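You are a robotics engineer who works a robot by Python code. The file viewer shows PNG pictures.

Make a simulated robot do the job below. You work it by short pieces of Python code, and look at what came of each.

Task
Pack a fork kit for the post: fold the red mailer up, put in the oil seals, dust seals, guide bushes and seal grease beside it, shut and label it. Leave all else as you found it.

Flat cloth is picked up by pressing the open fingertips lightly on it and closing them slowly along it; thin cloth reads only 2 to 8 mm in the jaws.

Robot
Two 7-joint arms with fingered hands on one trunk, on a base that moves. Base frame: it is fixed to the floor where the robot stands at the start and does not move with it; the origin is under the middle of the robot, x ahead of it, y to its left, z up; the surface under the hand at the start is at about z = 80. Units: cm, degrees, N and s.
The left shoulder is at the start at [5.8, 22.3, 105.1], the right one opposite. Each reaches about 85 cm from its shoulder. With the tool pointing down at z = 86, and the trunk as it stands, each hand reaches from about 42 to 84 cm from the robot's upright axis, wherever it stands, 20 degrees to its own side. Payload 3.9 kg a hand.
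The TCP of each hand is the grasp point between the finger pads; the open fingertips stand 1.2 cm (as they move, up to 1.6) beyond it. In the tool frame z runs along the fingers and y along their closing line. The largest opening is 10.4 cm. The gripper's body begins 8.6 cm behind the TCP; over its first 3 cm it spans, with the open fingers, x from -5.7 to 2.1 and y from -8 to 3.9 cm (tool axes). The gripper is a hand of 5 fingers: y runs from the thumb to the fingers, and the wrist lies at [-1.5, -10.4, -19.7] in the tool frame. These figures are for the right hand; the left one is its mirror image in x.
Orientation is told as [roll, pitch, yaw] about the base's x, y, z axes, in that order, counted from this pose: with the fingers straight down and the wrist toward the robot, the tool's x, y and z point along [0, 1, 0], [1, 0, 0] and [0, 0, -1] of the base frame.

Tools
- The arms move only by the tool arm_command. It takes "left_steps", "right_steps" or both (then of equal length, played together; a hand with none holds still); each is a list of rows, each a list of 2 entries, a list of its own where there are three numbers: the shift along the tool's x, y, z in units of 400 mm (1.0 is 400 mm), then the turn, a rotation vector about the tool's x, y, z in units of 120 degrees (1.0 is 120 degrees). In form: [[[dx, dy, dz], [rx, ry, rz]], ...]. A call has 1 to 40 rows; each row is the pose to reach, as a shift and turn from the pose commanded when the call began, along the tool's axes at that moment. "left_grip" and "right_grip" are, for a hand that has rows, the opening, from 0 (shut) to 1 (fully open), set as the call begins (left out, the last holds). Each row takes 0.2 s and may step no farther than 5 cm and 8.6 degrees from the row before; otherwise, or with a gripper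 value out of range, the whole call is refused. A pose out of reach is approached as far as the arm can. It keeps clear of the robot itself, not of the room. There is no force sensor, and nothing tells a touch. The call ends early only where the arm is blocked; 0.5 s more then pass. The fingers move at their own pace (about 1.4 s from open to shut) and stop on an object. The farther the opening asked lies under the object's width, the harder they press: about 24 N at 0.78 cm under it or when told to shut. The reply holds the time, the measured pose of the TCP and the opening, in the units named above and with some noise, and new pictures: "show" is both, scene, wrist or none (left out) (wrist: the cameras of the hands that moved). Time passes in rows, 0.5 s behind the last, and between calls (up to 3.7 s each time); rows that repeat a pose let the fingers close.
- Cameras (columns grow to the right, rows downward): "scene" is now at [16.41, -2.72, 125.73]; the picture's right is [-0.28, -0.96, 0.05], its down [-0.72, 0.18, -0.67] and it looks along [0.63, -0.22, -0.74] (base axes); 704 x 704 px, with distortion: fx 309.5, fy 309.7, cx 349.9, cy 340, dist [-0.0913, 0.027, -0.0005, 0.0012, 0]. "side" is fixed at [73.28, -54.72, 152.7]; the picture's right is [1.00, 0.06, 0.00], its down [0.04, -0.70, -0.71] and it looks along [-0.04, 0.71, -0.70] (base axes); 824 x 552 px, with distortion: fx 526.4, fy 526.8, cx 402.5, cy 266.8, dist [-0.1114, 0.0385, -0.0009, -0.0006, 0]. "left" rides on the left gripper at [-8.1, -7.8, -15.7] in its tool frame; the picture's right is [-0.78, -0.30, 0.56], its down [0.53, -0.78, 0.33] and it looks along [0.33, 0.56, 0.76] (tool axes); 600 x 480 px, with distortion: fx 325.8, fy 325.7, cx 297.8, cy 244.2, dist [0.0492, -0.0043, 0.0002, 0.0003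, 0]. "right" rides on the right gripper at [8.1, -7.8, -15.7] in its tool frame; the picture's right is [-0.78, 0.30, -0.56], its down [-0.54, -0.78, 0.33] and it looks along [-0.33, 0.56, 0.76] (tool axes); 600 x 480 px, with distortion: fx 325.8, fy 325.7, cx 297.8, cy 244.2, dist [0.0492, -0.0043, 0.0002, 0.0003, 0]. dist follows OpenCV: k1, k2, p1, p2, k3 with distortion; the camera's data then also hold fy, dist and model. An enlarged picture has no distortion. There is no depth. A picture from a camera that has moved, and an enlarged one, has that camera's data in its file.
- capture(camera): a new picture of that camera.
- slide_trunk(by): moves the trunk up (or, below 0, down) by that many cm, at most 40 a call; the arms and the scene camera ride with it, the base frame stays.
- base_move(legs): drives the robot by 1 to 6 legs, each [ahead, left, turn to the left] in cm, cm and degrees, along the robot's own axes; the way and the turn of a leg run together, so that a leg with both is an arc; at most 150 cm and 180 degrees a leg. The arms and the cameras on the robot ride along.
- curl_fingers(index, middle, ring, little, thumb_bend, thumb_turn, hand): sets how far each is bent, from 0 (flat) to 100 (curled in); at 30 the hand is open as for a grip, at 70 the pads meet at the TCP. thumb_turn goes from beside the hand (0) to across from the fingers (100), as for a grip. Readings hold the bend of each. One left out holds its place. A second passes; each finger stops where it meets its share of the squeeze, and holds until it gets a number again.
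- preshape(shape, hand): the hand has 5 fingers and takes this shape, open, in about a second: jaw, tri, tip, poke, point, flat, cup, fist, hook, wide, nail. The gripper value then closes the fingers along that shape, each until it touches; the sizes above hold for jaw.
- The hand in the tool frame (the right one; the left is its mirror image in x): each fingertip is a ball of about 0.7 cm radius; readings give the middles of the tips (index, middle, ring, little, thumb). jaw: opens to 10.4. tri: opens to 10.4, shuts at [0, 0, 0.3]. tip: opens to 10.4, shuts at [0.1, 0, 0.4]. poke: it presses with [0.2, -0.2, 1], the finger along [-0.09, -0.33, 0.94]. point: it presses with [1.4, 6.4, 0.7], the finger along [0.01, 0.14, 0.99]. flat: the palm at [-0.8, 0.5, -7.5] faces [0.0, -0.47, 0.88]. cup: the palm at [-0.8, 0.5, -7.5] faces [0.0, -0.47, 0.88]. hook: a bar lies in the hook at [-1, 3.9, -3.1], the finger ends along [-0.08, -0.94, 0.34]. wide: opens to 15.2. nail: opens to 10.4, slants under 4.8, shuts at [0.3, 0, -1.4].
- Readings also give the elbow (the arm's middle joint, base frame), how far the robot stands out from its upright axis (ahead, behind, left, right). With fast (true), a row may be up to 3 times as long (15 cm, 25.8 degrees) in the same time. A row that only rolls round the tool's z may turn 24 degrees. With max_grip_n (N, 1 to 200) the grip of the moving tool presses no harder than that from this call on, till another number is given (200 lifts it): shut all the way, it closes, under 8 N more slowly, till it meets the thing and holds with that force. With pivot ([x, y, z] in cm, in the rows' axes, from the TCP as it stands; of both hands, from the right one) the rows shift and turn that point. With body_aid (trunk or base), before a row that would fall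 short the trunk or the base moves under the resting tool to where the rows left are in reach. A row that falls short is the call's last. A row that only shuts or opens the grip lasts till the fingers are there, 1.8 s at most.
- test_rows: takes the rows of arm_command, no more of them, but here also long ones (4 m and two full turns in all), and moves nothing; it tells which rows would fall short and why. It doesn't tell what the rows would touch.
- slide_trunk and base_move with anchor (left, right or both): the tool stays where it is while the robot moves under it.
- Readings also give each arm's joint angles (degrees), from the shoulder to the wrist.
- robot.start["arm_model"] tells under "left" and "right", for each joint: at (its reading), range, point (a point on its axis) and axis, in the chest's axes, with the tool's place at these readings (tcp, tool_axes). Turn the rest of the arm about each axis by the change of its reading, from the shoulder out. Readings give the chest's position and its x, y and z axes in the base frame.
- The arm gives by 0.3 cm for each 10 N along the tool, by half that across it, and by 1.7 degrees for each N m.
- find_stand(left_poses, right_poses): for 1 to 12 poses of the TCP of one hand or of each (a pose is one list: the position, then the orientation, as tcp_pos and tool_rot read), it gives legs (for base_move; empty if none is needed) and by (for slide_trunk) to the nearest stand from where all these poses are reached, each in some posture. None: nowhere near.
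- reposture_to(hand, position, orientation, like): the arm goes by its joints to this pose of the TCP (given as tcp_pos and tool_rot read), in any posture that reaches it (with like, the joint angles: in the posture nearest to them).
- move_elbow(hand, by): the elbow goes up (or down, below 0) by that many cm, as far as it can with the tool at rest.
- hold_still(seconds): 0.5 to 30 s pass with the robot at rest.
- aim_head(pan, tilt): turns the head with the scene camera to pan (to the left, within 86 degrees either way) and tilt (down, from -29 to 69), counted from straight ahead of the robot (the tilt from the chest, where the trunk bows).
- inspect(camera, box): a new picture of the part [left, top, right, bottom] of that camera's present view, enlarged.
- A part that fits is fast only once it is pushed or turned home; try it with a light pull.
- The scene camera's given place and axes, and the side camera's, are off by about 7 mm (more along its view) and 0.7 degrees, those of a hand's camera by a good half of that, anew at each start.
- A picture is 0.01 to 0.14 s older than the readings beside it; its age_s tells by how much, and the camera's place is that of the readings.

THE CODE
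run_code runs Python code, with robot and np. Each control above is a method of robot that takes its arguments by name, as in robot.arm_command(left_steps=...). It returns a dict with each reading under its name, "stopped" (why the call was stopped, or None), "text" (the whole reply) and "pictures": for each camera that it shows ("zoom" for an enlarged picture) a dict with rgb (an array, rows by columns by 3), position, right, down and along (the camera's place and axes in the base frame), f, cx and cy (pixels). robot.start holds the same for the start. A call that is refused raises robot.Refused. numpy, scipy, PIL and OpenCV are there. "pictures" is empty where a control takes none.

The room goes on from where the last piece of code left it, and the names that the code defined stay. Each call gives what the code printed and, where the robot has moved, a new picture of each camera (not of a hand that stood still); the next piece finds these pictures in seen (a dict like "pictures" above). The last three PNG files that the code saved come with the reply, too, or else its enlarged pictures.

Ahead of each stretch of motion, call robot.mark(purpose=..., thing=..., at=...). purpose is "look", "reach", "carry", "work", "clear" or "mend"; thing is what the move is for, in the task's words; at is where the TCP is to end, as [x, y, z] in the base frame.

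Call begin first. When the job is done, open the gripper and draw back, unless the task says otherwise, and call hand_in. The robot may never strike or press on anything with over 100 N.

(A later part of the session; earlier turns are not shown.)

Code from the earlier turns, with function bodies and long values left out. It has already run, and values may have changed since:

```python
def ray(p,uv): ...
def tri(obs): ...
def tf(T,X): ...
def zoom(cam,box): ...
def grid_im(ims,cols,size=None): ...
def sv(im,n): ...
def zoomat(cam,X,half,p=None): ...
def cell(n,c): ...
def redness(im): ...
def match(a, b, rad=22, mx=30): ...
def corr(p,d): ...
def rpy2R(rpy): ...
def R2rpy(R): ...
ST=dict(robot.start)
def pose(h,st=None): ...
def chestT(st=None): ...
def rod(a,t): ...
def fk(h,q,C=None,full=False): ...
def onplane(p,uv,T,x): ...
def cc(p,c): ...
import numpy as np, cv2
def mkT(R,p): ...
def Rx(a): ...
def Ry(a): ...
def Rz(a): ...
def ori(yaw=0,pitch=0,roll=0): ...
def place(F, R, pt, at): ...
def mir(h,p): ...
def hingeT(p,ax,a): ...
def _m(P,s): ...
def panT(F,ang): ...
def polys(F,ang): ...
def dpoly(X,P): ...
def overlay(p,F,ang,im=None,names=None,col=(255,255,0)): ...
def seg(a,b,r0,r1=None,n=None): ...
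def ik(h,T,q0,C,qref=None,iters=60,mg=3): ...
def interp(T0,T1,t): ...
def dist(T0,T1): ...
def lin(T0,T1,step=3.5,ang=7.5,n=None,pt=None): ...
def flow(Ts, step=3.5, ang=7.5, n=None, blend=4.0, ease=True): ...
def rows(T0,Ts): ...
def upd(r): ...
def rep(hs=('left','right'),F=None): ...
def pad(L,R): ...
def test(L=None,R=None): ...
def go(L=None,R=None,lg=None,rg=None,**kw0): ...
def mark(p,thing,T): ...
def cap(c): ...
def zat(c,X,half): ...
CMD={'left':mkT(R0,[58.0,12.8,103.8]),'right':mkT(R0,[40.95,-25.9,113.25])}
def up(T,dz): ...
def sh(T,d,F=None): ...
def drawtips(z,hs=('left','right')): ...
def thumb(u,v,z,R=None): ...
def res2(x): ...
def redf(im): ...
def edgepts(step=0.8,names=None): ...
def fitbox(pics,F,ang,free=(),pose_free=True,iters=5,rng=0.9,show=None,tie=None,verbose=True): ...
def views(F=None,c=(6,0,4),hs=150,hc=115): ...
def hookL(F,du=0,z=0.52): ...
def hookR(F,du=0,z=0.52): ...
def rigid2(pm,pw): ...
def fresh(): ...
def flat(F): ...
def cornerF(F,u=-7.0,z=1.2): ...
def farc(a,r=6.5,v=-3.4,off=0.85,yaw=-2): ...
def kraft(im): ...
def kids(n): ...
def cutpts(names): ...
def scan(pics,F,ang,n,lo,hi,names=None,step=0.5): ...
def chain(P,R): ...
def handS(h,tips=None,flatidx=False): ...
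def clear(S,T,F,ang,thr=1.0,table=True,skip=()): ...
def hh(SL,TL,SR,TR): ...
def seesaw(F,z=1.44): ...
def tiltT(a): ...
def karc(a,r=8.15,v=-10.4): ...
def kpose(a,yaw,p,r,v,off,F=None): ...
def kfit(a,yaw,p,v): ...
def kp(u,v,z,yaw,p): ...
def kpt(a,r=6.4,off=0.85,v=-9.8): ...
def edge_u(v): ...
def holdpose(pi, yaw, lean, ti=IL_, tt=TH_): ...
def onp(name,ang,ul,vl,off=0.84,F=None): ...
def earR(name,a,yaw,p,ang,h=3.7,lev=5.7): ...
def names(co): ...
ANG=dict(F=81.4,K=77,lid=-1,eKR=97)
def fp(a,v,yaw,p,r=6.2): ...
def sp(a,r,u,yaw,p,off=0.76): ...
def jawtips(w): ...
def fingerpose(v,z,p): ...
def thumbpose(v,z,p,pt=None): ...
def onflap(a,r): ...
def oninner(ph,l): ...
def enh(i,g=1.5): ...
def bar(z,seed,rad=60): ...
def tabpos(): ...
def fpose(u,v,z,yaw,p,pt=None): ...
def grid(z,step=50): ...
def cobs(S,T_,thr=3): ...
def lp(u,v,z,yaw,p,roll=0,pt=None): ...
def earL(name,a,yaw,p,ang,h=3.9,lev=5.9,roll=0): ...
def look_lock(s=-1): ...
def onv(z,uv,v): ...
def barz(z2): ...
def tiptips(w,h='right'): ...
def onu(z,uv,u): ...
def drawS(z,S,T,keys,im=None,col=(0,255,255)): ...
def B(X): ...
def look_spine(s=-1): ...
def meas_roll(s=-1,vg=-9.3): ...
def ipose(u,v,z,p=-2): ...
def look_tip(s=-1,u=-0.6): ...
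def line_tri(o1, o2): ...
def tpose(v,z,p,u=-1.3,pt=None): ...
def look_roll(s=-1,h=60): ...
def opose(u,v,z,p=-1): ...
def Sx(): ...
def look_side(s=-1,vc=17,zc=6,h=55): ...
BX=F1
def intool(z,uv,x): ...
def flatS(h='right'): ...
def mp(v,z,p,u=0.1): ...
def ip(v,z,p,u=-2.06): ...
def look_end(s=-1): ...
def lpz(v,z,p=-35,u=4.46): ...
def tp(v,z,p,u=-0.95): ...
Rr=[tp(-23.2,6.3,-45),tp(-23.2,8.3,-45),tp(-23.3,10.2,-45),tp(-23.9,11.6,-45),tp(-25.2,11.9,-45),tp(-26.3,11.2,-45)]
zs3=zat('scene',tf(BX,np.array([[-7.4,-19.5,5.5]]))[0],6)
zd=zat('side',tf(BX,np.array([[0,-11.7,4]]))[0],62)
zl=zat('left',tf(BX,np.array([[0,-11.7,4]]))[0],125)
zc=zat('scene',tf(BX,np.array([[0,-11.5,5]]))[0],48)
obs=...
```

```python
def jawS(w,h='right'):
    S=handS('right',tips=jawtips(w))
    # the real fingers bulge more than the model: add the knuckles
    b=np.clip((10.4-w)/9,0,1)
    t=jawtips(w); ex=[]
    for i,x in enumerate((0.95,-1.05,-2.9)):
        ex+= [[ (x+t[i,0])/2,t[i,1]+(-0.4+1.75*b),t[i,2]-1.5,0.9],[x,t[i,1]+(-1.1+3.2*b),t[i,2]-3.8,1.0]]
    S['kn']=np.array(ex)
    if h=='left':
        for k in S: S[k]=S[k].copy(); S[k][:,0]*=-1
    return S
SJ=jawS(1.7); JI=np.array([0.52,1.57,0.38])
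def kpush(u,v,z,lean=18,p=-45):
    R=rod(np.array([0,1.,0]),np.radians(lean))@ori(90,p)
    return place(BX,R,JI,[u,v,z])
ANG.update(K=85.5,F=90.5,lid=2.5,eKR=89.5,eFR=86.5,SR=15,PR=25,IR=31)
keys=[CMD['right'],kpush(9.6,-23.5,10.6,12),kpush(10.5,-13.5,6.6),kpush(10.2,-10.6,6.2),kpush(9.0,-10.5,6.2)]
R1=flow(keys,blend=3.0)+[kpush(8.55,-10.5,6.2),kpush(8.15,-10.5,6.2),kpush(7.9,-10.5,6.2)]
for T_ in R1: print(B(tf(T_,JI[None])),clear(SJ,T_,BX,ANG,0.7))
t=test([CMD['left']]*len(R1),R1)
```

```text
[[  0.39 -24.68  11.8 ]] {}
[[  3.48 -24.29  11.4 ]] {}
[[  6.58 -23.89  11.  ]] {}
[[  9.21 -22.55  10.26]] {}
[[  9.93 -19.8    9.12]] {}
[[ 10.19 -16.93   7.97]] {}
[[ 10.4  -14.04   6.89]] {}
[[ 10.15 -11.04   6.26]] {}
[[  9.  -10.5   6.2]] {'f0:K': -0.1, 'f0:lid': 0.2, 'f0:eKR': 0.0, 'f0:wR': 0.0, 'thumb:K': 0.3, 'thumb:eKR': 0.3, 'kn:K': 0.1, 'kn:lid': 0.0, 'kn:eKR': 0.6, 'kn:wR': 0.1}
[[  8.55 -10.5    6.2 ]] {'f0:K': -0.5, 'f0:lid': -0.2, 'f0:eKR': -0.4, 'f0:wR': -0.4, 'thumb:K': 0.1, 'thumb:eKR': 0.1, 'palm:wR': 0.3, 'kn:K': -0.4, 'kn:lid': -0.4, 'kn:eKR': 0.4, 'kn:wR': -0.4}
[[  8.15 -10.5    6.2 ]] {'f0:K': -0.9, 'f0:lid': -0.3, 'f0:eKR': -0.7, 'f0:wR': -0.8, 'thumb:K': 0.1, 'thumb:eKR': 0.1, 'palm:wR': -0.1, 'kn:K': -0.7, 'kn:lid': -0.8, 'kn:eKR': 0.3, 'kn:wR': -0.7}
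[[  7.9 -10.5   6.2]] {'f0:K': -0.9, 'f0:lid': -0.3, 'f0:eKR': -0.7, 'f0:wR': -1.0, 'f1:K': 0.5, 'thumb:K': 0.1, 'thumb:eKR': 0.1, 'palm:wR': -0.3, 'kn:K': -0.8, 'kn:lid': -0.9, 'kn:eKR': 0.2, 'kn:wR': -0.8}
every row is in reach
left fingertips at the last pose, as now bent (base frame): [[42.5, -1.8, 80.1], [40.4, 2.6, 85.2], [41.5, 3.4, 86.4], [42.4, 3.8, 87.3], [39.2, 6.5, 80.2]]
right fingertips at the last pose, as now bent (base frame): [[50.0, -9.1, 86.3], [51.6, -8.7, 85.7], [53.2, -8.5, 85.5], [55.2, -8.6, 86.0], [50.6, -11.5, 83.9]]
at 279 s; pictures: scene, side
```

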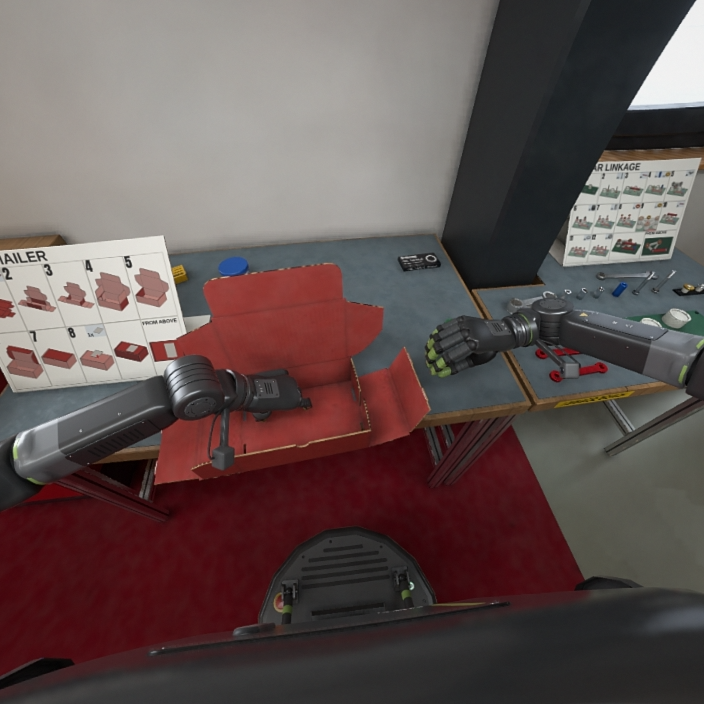

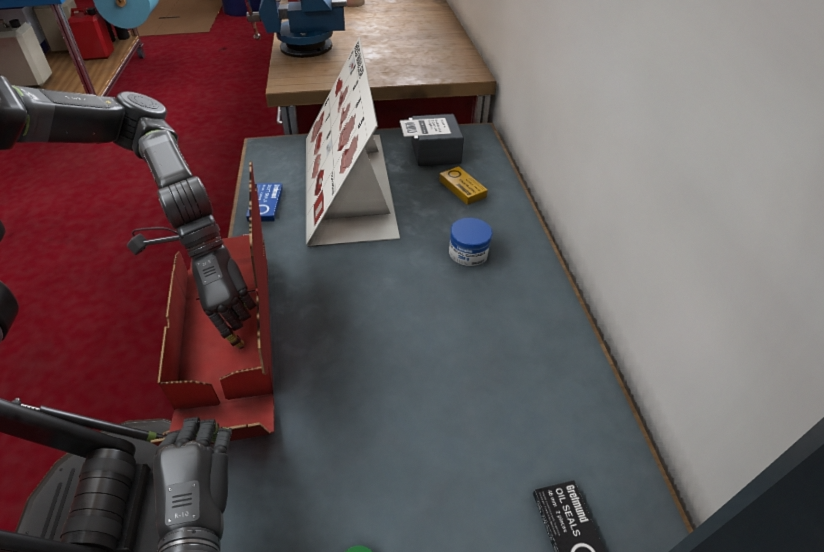

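```python
R1=R1[:-3]+[kpush(8.55,-10.5,6.2),kpush(8.2,-10.5,6.2)]
mark('work','back wall of the mailer',R1[-1])
go([CMD['left']]*len(R1),R1); rep()
def earK_pics():
    zd=zat('side',tf(BX,np.array([[0,-11.7,4]]))[0],62)
    zl=zat('left',tf(BX,np.array([[0,-11.7,4]]))[0],125)
    zc=zat('scene',tf(BX,np.array([[0,-11.5,5]]))[0],48)
    return zd,zl,zc
zd,zl,zc=earK_pics(); sv(grid(dict(rgb=enh(zl['rgb'],2.0))),'a'); sv(grid(dict(rgb=enh(zc['rgb'],1.6))),'b'); sv(grid(dict(rgb=enh(zd['rgb'],1.8))),'c')
```

```text
left tcp [40.86  2.09 81.51] box [2.24 2.97 1.48] rpy [ 13.5   -0.2  -84.36] dev [ 0.06 -0.12  1.11] 0.6 deg open 7.45 tip
   q [48.1, 47.5, -70.0, 117.5, 55.2, -51.3, -16.9] tips(box) [[2.79, -1.37, 1.06], [1.98, 3.41, 6.27], [3.31, 3.82, 7.38], [4.17, 3.94, 8.31], [2.05, 7.53, 1.19]]
right tcp [ 50.98 -10.31  85.41] box [  8.43 -11.79   5.38] rpy [ 24.7  -42.2   72.94] dev [-0.01  0.09  0.14] 0.1 deg open 1.61 jaw
   q [69.1, 30.2, -99.4, 56.5, -3.2, 68.3, 80.7] tips(box) [[8.19, -10.41, 6.34], [9.7, -10.41, 5.87], [11.34, -10.68, 5.54], [13.17, -11.24, 6.16], [8.02, -12.8, 3.96]]
at 282 s; pictures: scene, right, side, a.png, b.png, c.png
```

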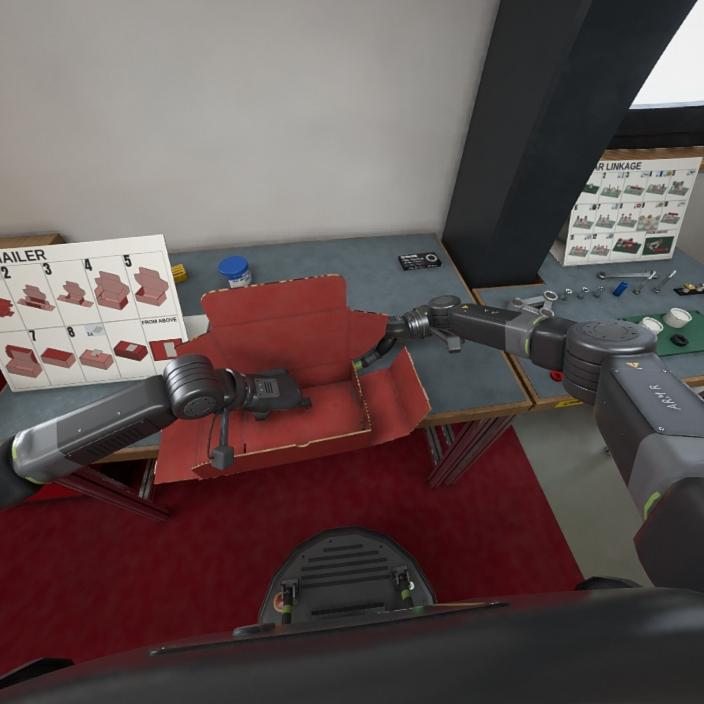

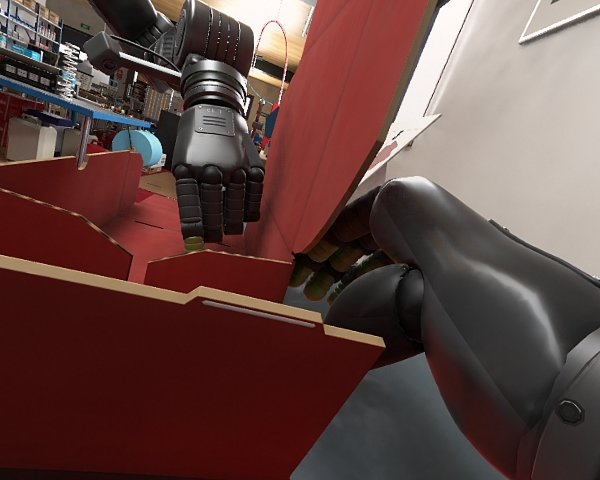

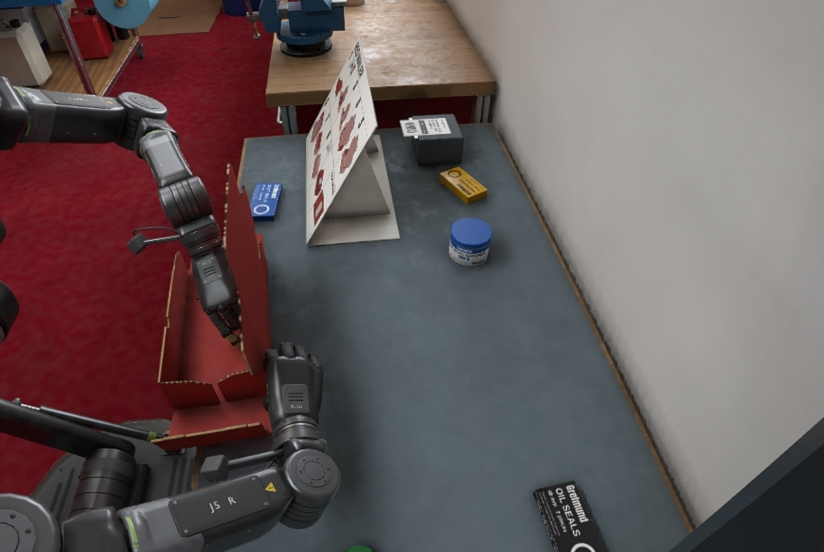

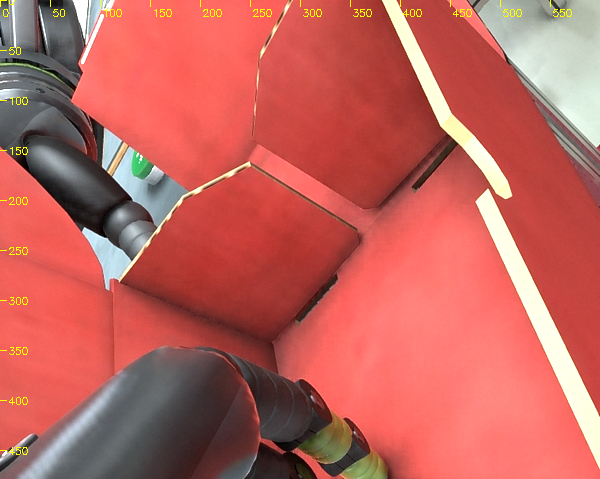

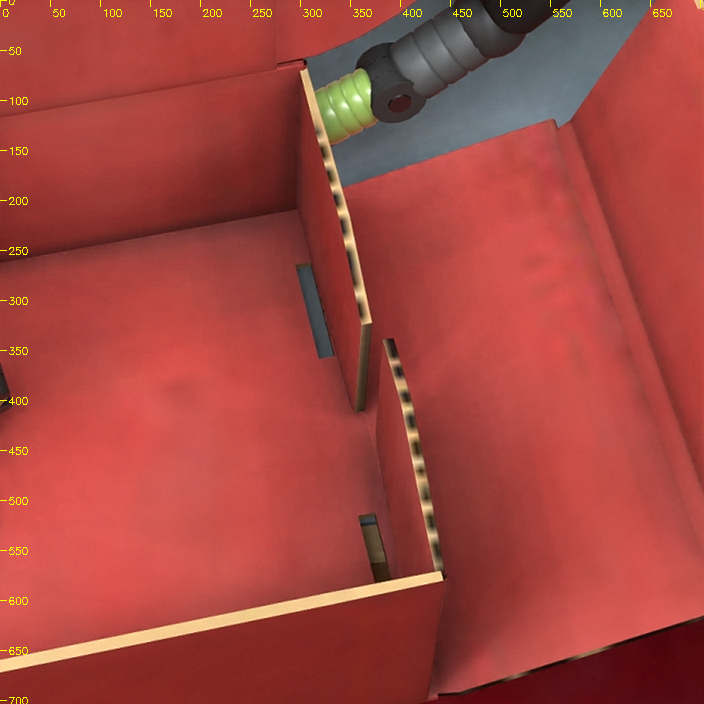

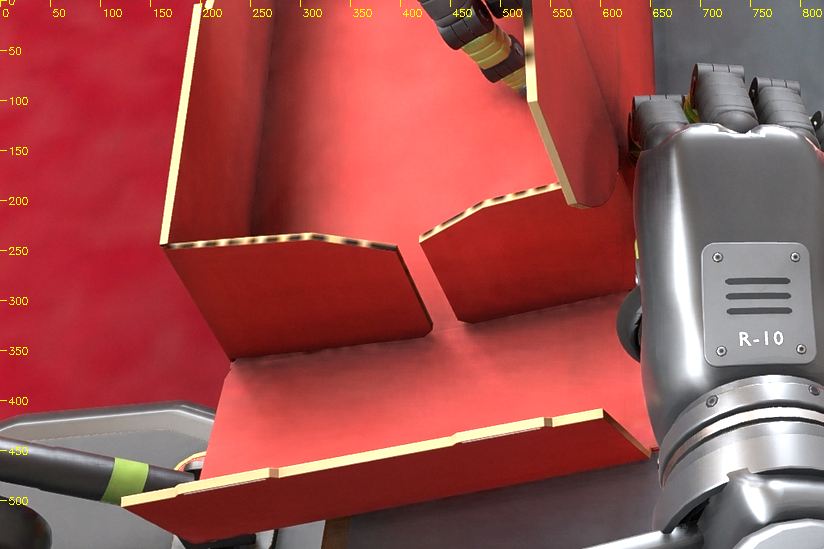

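```python
def jp(v,z,p=-45,u=-0.6): return place(BX,ori(90,p),JI,[u,v,z])
keys=[CMD['right'],kpush(9.8,-11.2,6.3),kpush(10.3,-16,7.0,16),kpush(9.8,-24.2,7.4,9),kpush(3,-25.6,6.5,2),jp(-24.2,5.6)]
R2=[kpush(8.7,-10.5,6.2)]+flow([kpush(8.7,-10.5,6.2)]+keys[1:],blend=3.0)
A=dict(ANG); A.update(K=88)
for T_ in R2: print(B(tf(T_,JI[None])),clear(SJ,T_,BX,A,0.7))
mark('clear','back wall of the mailer',R2[-1])
go([CMD['left']]*len(R2),R2); rep()
zd,zl,zc=earK_pics(); sv(grid(dict(rgb=enh(zl['rgb'],2.0))),'a'); sv(grid(dict(rgb=enh(zc['rgb'],1.6))),'b'); sv(grid(dict(rgb=enh(zd['rgb'],1.8))),'c')
```

```text
[[  8.7 -10.5   6.2]] {'f0:K': -0.1, 'f0:lid': 0.2, 'f0:eKR': 0.0, 'f0:wR': 0.1, 'thumb:K': 0.3, 'thumb:eKR': 0.3, 'kn:K': 0.1, 'kn:lid': 0.1, 'kn:eKR': 0.6, 'kn:wR': 0.1}
[[  9.83 -12.07   6.43]] {}
[[ 10.18 -15.44   6.88]] {}
[[ 10.13 -18.85   7.14]] {}
[[  9.81 -22.25   7.29]] {}
[[  7.51 -24.62   7.1 ]] {}
[[  4.13 -25.26   6.63]] {}
[[  0.81 -24.75   5.95]] {}
[[ -0.6 -24.2   5.6]] {}
left tcp [40.82  2.08 81.51] box [2.2  2.98 1.48] rpy [ 13.7   -0.4  -84.46] dev [ 0.02 -0.11  1.11] 0.9 deg open 7.67 tip
   q [47.9, 47.6, -70.0, 117.2, 55.3, -50.7, -17.3] tips(box) [[2.76, -1.43, 0.96], [1.92, 3.42, 6.27], [3.25, 3.84, 7.38], [4.11, 3.96, 8.31], [2.02, 7.53, 1.17]]
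right tcp [ 46.71 -25.98  84.93] box [ -0.11 -25.6    4.9 ] rpy [ -0.4  -45.1   90.14] dev [-0.03 -0.02  0.14] 0.3 deg open 1.61 jaw
   q [63.5, 55.7, -95.6, 74.0, -7.2, 72.7, 58.2] tips(box) [[-0.63, -24.22, 5.74], [0.95, -24.24, 5.77], [2.61, -24.52, 5.97], [4.15, -25.09, 7.14], [-0.05, -26.61, 3.42]]
at 285 s; pictures: scene, right, side, a.png, b.png, c.png
```

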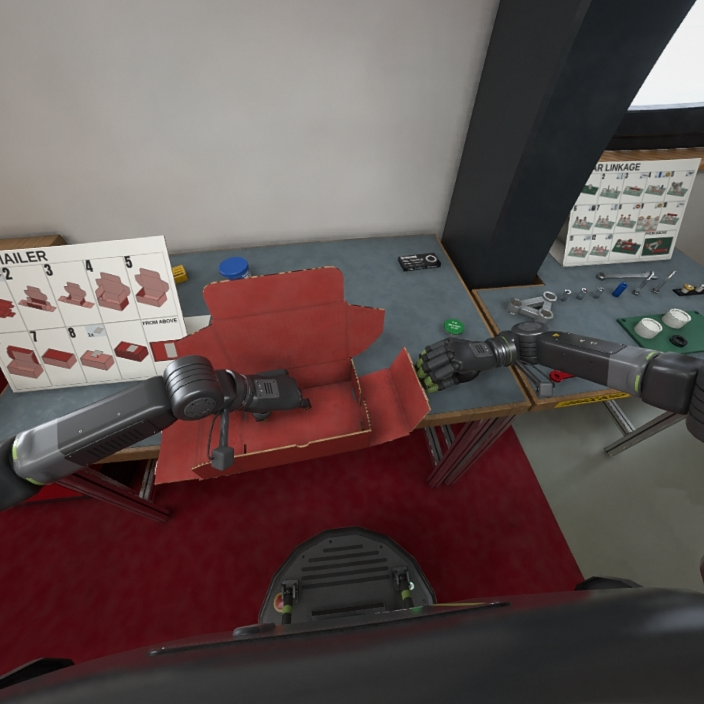

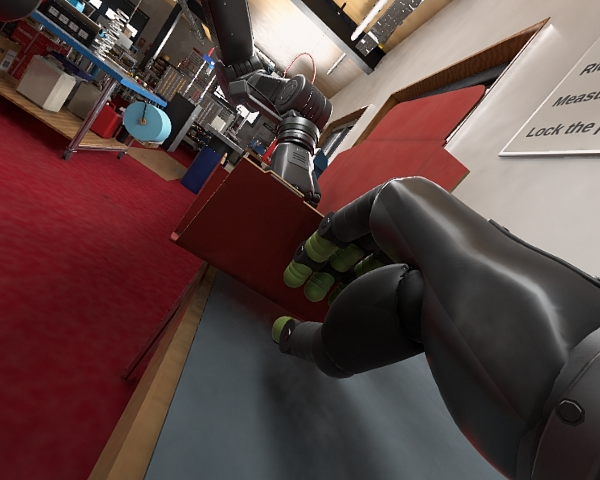

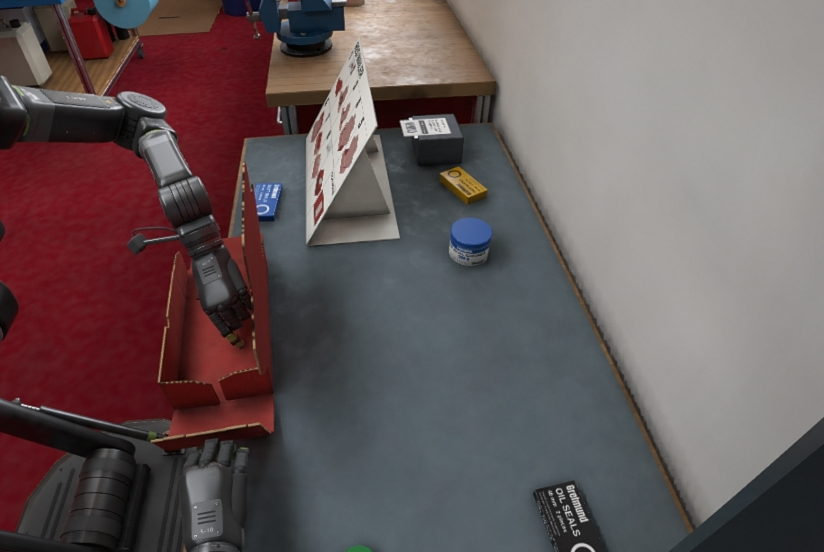

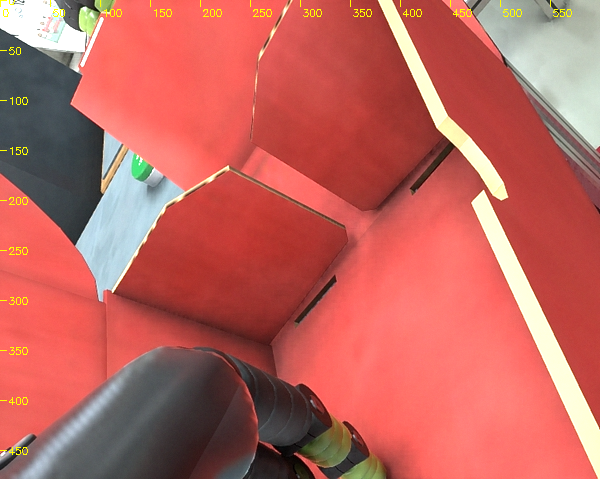

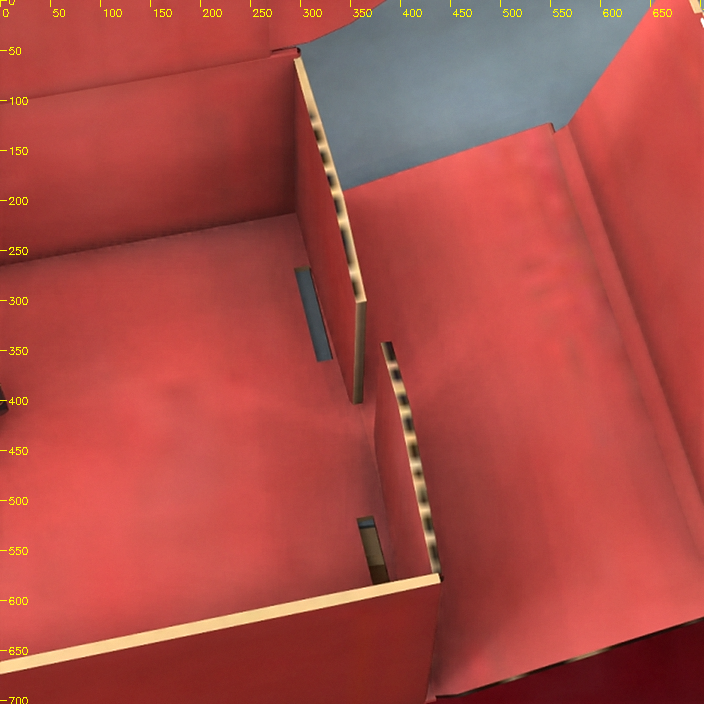

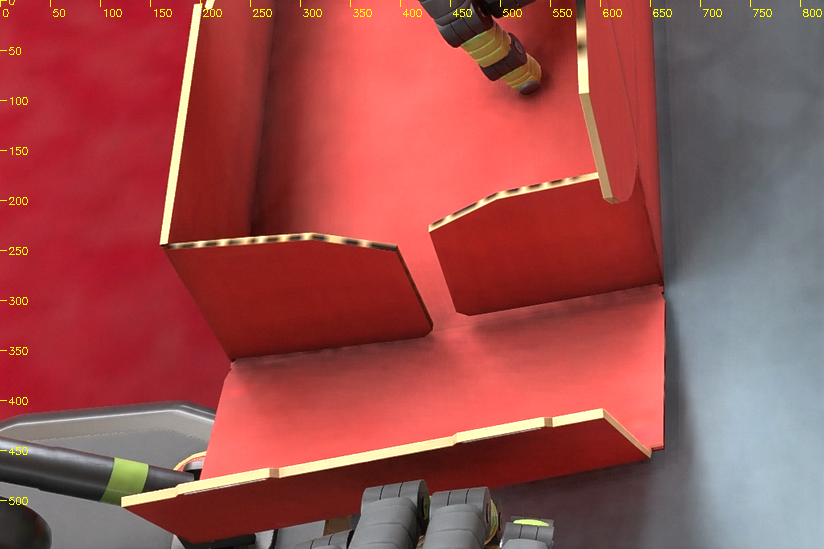

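```python
ANG.update(K=87.3,lid=2)
pts=[(-22.9,4.0),(-21.9,3.6),(-21.0,4.7),(-19.9,6.0),(-17.8,7.9),(-15.3,9.1),(-12.85,9.55),(-11.6,9.5),(-10.75,9.35),(-10.45,8.95),(-10.35,8.6),(-10.3,8.2)]
Rr=[jp(v,z) for v,z in pts]
for T_ in Rr[::3]: print(clear(SJ,T_,BX,ANG,0.9,skip=('SR','PR','IR')),hh(handS('left'),pose('left'),SJ,T_))
mark('work','right side wall of the mailer',Rr[-1])
go([CMD['left']]*len(Rr),Rr); rep(); print(ST['right_bend'],ST['right_fingertips'])
zs,zl,zr,z2=look_end()
```

```text
{'thumb:table': 0.9} 19.7
{} 16.8
{} 10.1
{'thumb:eFR': 0.0, 'thumb:eKR': 0.3} 7.6
left tcp [40.83  2.06 81.5 ] box [2.2  2.95 1.47] rpy [ 13.7   -0.4  -84.36] dev [ 0.03 -0.14  1.1 ] 0.8 deg open 7.6 tip
   q [47.8, 47.6, -70.0, 117.2, 55.2, -50.7, -17.1] tips(box) [[2.77, -1.44, 1.15], [1.92, 3.4, 6.26], [3.25, 3.82, 7.37], [4.11, 3.94, 8.3], [2.01, 7.51, 1.16]]
right tcp [ 42.85 -12.86  87.79] box [ -0.09 -11.93   7.76] rpy [ -0.4  -45.3   90.34] dev [-0.01 -0.25  0.4 ] 0.4 deg open 2.01 jaw
   q [66.3, 49.0, -96.3, 91.2, -7.6, 49.6, 63.6] tips(box) [[-0.75, -10.47, 8.7], [0.98, -10.49, 8.73], [2.7, -10.98, 8.8], [4.2, -11.75, 9.75], [-0.07, -12.96, 6.47]]
[63.0, 62.0, 65.0, 66.0, 62.0, 100.0] [[0.65, 1.7, 0.37], [-1.08, 1.7, 0.34], [-2.8, 1.39, -0.05], [-4.3, 1.52, -1.26], [-0.01, -1.64, 0.17]]
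at 288 s; pictures: scene, right, side, a.png, b.png, c.png
```

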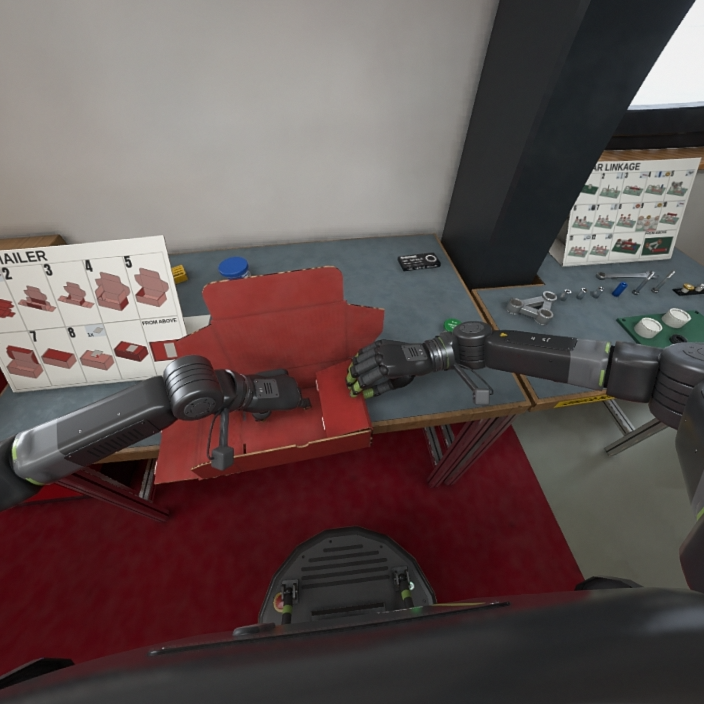

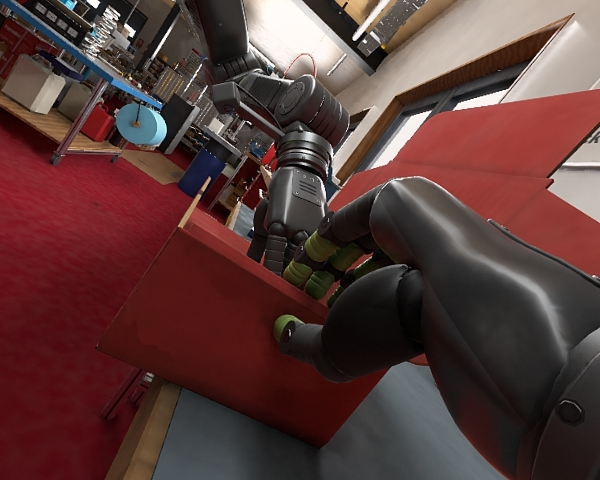

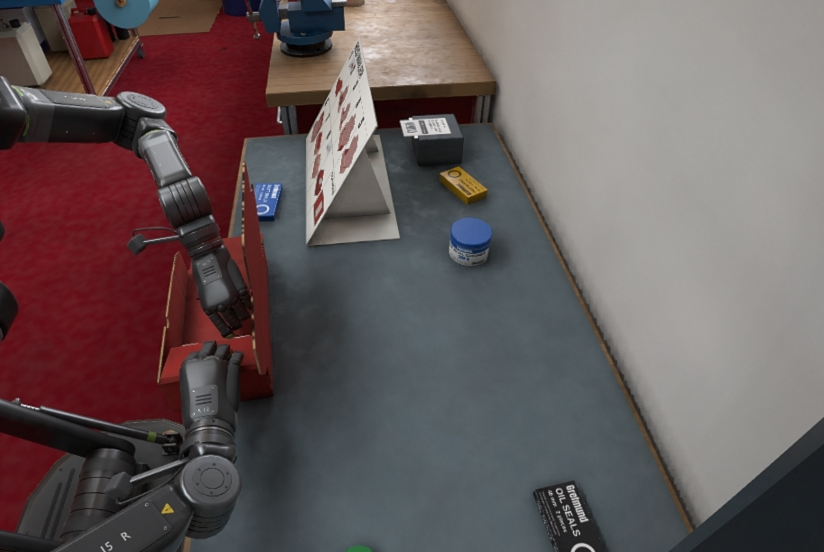

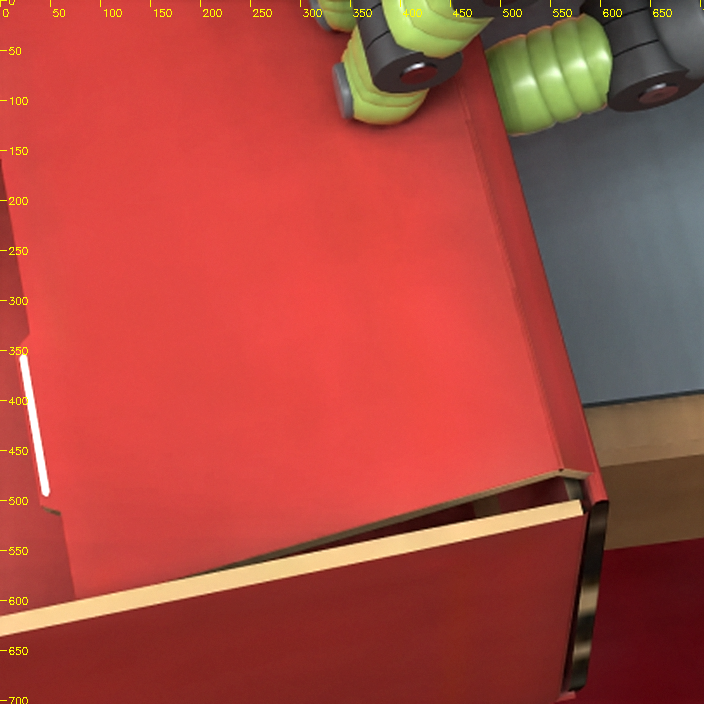

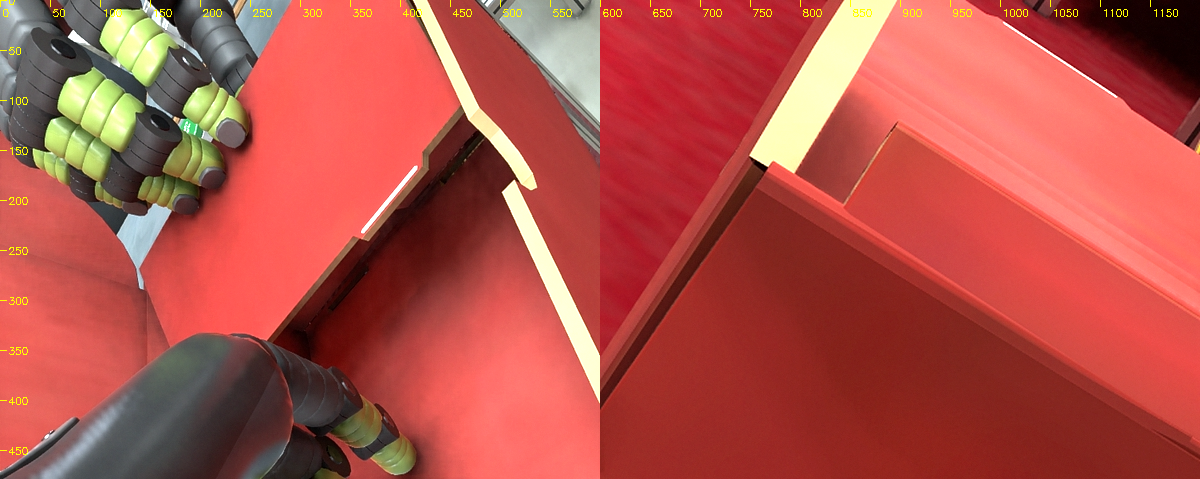

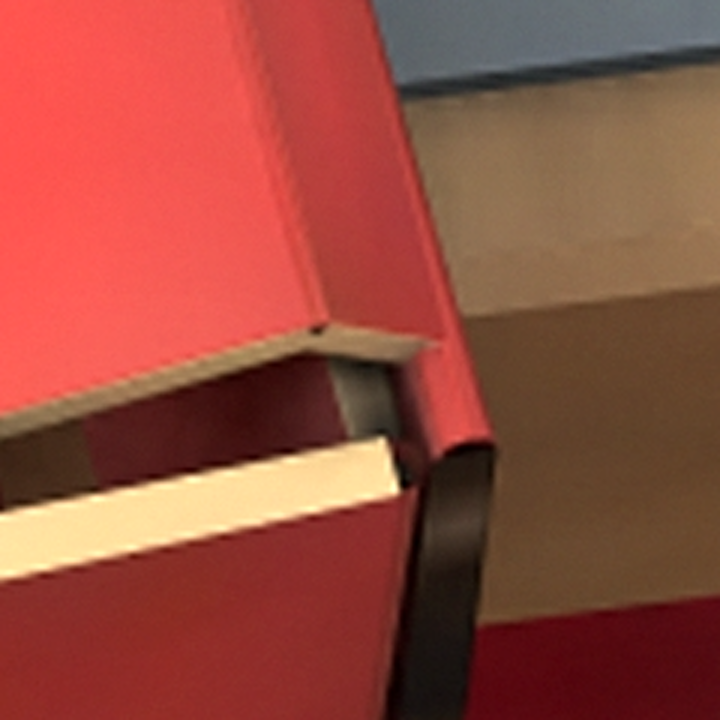

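```python
def spine(z2,pP,pI,s=-1):
    f=lambda p:(232+p[0]/3,232+p[1]/3)
    P_=onu(z2,f(pP),-7.39); I_=onu(z2,f(pI),-7.39); d=I_-P_
    print('P',P_.round(2),'I',I_.round(2),'beta',round(np.degrees(np.arctan2(d[2],-s*d[1])),1),'len',round(np.hypot(d[1],d[2]),2))
spine(z2,(440,343),(328,321))
X,e=tri([(zs,(23,358)),(zl,(364,231))]); print('mark',B(X),e)
Rr=[jp(v,z) for v,z in [(-10.25,7.85),(-10.25,7.5),(-10.3,7.15)]]
go([CMD['left']]*len(Rr),Rr); rep(); print(ST['right_bend'],ST['right_fingertips'])
zs,zl,zr,z2=look_end()
```

```text
P [ -7.39 -11.9    8.02] I [ -7.39 -11.42   8.45] beta 42.0 len 0.65
mark [[-2.92 -4.    6.26]] [0.02086714859580963, 0.020867148595801292]
left tcp [40.77  1.98 81.51] box [2.12 2.89 1.48] rpy [ 13.8   -0.3  -84.26] dev [-0.05 -0.2   1.11] 0.9 deg open 7.37 tip
   q [47.8, 47.5, -70.0, 117.1, 54.9, -50.7, -17.0] tips(box) [[2.7, -1.5, 1.16], [1.83, 3.33, 6.27], [3.16, 3.75, 7.38], [4.02, 3.87, 8.32], [1.83, 7.48, 1.17]]
right tcp [ 42.93 -13.    86.94] box [ -0.05 -12.08   6.91] rpy [ -0.7  -45.1   90.64] dev [ 0.03 -0.41  0.6 ] 0.5 deg open 2.0 jaw
   q [65.6, 48.4, -96.3, 89.9, -7.7, 50.1, 62.8] tips(box) [[-0.67, -10.51, 7.93], [1.09, -10.53, 7.86], [2.74, -10.86, 8.07], [4.22, -11.99, 8.79], [-0.02, -12.88, 5.95]]
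[61.0, 61.0, 62.0, 67.0, 63.0, 100.0] [[0.6, 1.84, 0.39], [-1.16, 1.76, 0.43], [-2.81, 1.66, 0.06], [-4.29, 1.36, -1.24], [-0.02, -1.24, 0.11]]
at 289 s; pictures: scene, right, side, a.png, b.png, c.png
```

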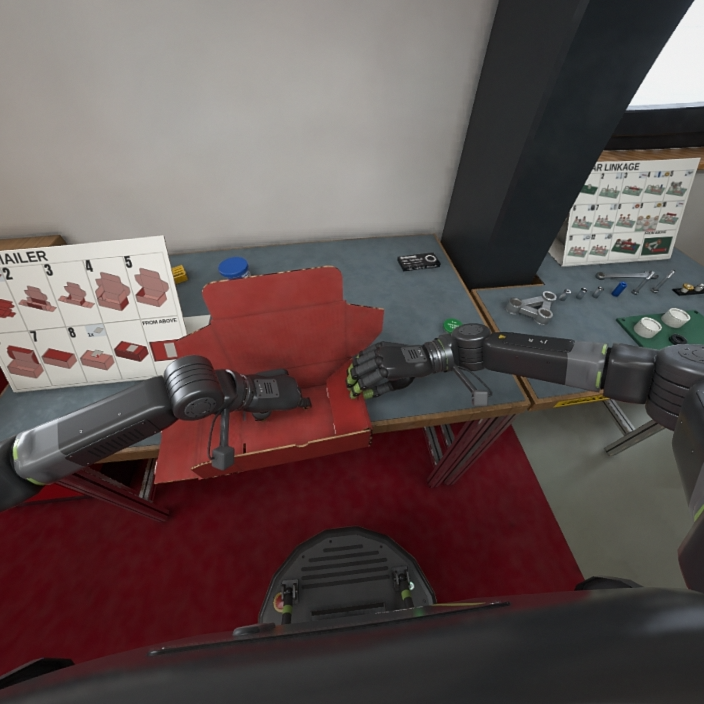

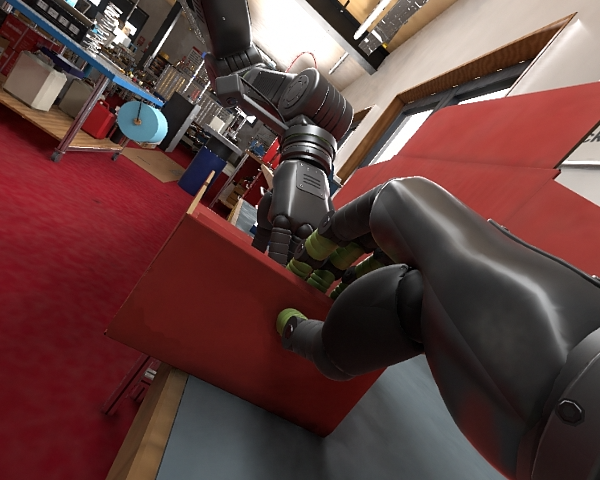

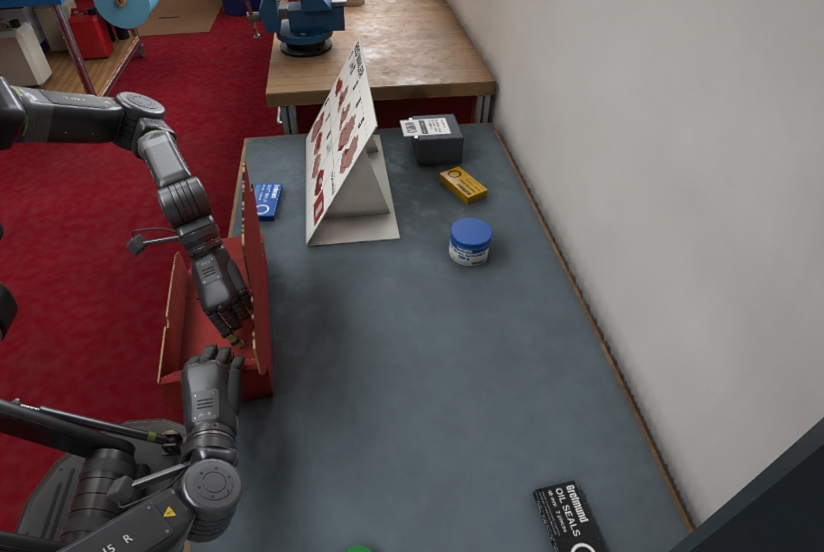

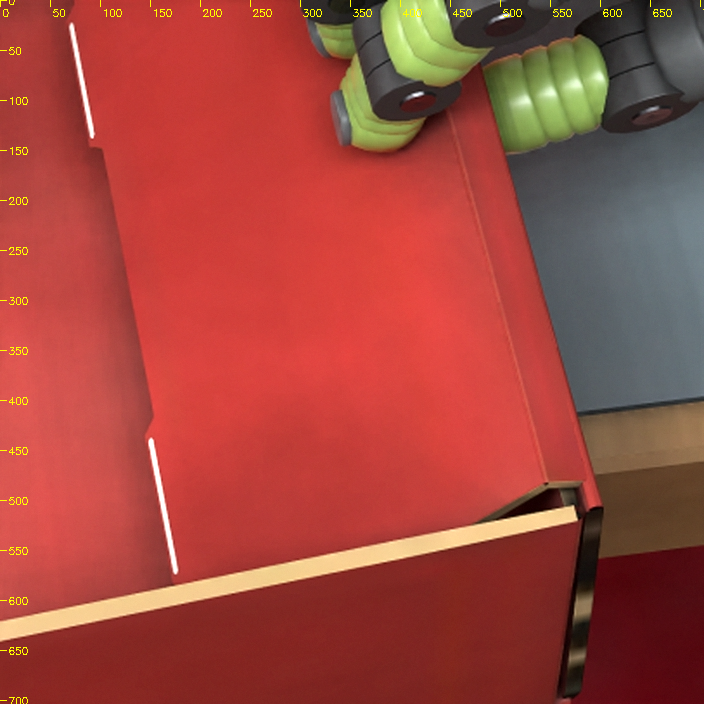

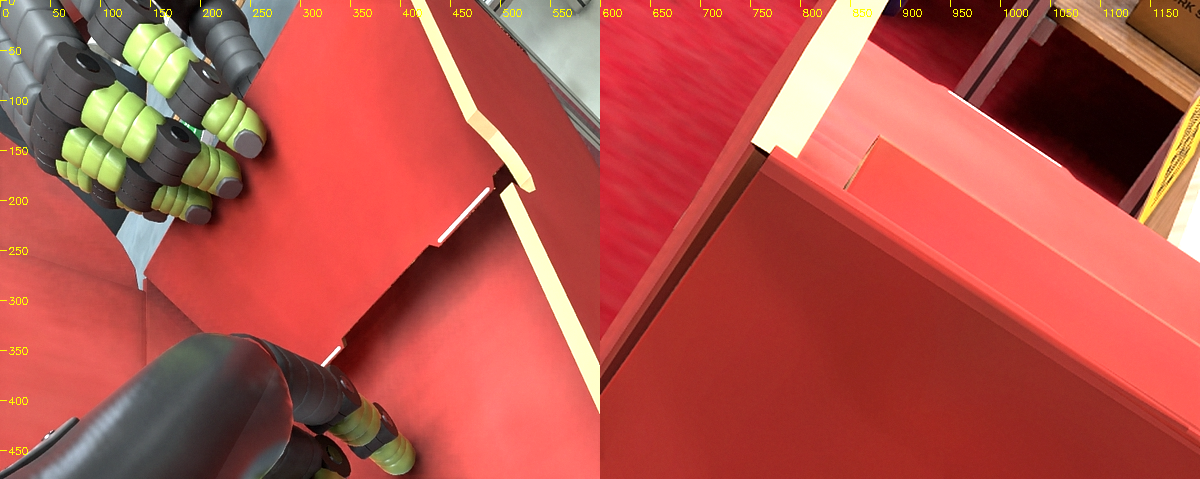

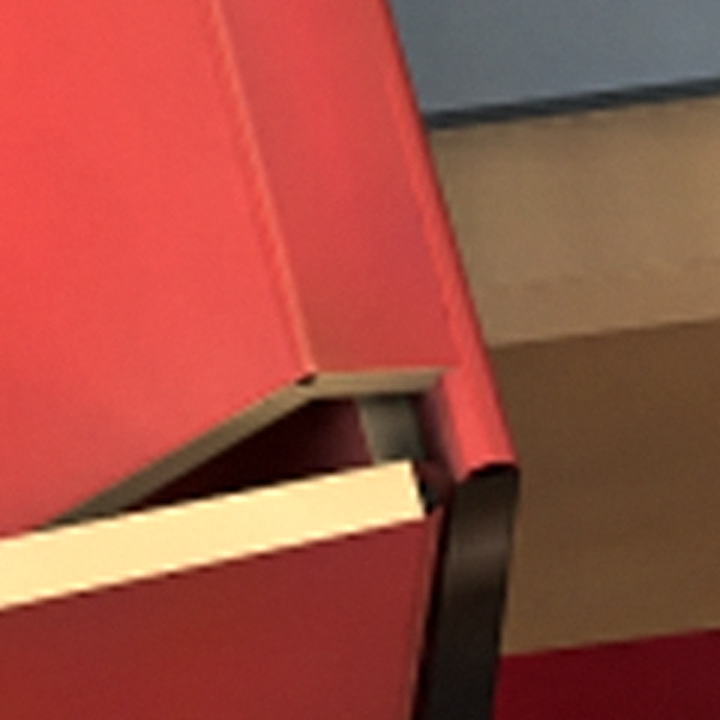

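```python
spine(z2,(445,368),(315,373))
X,e=tri([(zs,(151,441)),(zl,(440,240))]); print('mark',B(X),e)
Rr=[jp(v,z) for v,z in [(-10.45,7.1),(-10.5,7.0),(-10.5,6.9),(-10.5,6.8),(-10.5,6.8)]]
go([CMD['left']]*len(Rr),Rr,rg=0.0); rep(); print(ST['right_bend'],ST['right_fingertips'])
zs,zl,zr,z2=look_end()
```

```text
P [ -7.39 -11.81   8.05] I [ -7.39 -11.27   8.26] beta 21.3 len 0.58
mark [[-2.91 -5.94  2.65]] [0.007519746558525349, 0.007519746558511603]
left tcp [40.75  2.02 81.53] box [2.11 2.94 1.5 ] rpy [ 13.7   -0.5  -84.26] dev [-0.06 -0.15  1.13] 0.9 deg open 7.72 tip
   q [47.8, 47.6, -70.0, 117.1, 55.1, -50.7, -17.1] tips(box) [[2.69, -1.46, 1.19], [1.83, 3.39, 6.29], [3.16, 3.82, 7.4], [4.02, 3.94, 8.33], [1.85, 7.49, 1.18]]
right tcp [ 42.99 -13.05  86.63] box [ -0.01 -12.15   6.6 ] rpy [ -0.8  -44.8   90.44] dev [ 0.07 -0.27  0.64] 0.6 deg open 1.89 jaw
   q [65.3, 48.4, -96.4, 89.4, -7.9, 50.3, 62.5] tips(box) [[-0.62, -10.57, 7.61], [1.14, -10.6, 7.55], [2.77, -10.71, 7.92], [4.31, -11.95, 8.59], [-0.0, -12.82, 5.82]]
[62.0, 61.0, 61.0, 66.0, 64.0, 100.0] [[0.6, 1.84, 0.39], [-1.16, 1.76, 0.43], [-2.79, 1.94, 0.1], [-4.34, 1.52, -1.23], [0.0, -1.03, 0.08]]
at 291 s; pictures: scene, right, side, a.png, b.png, c.png
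```

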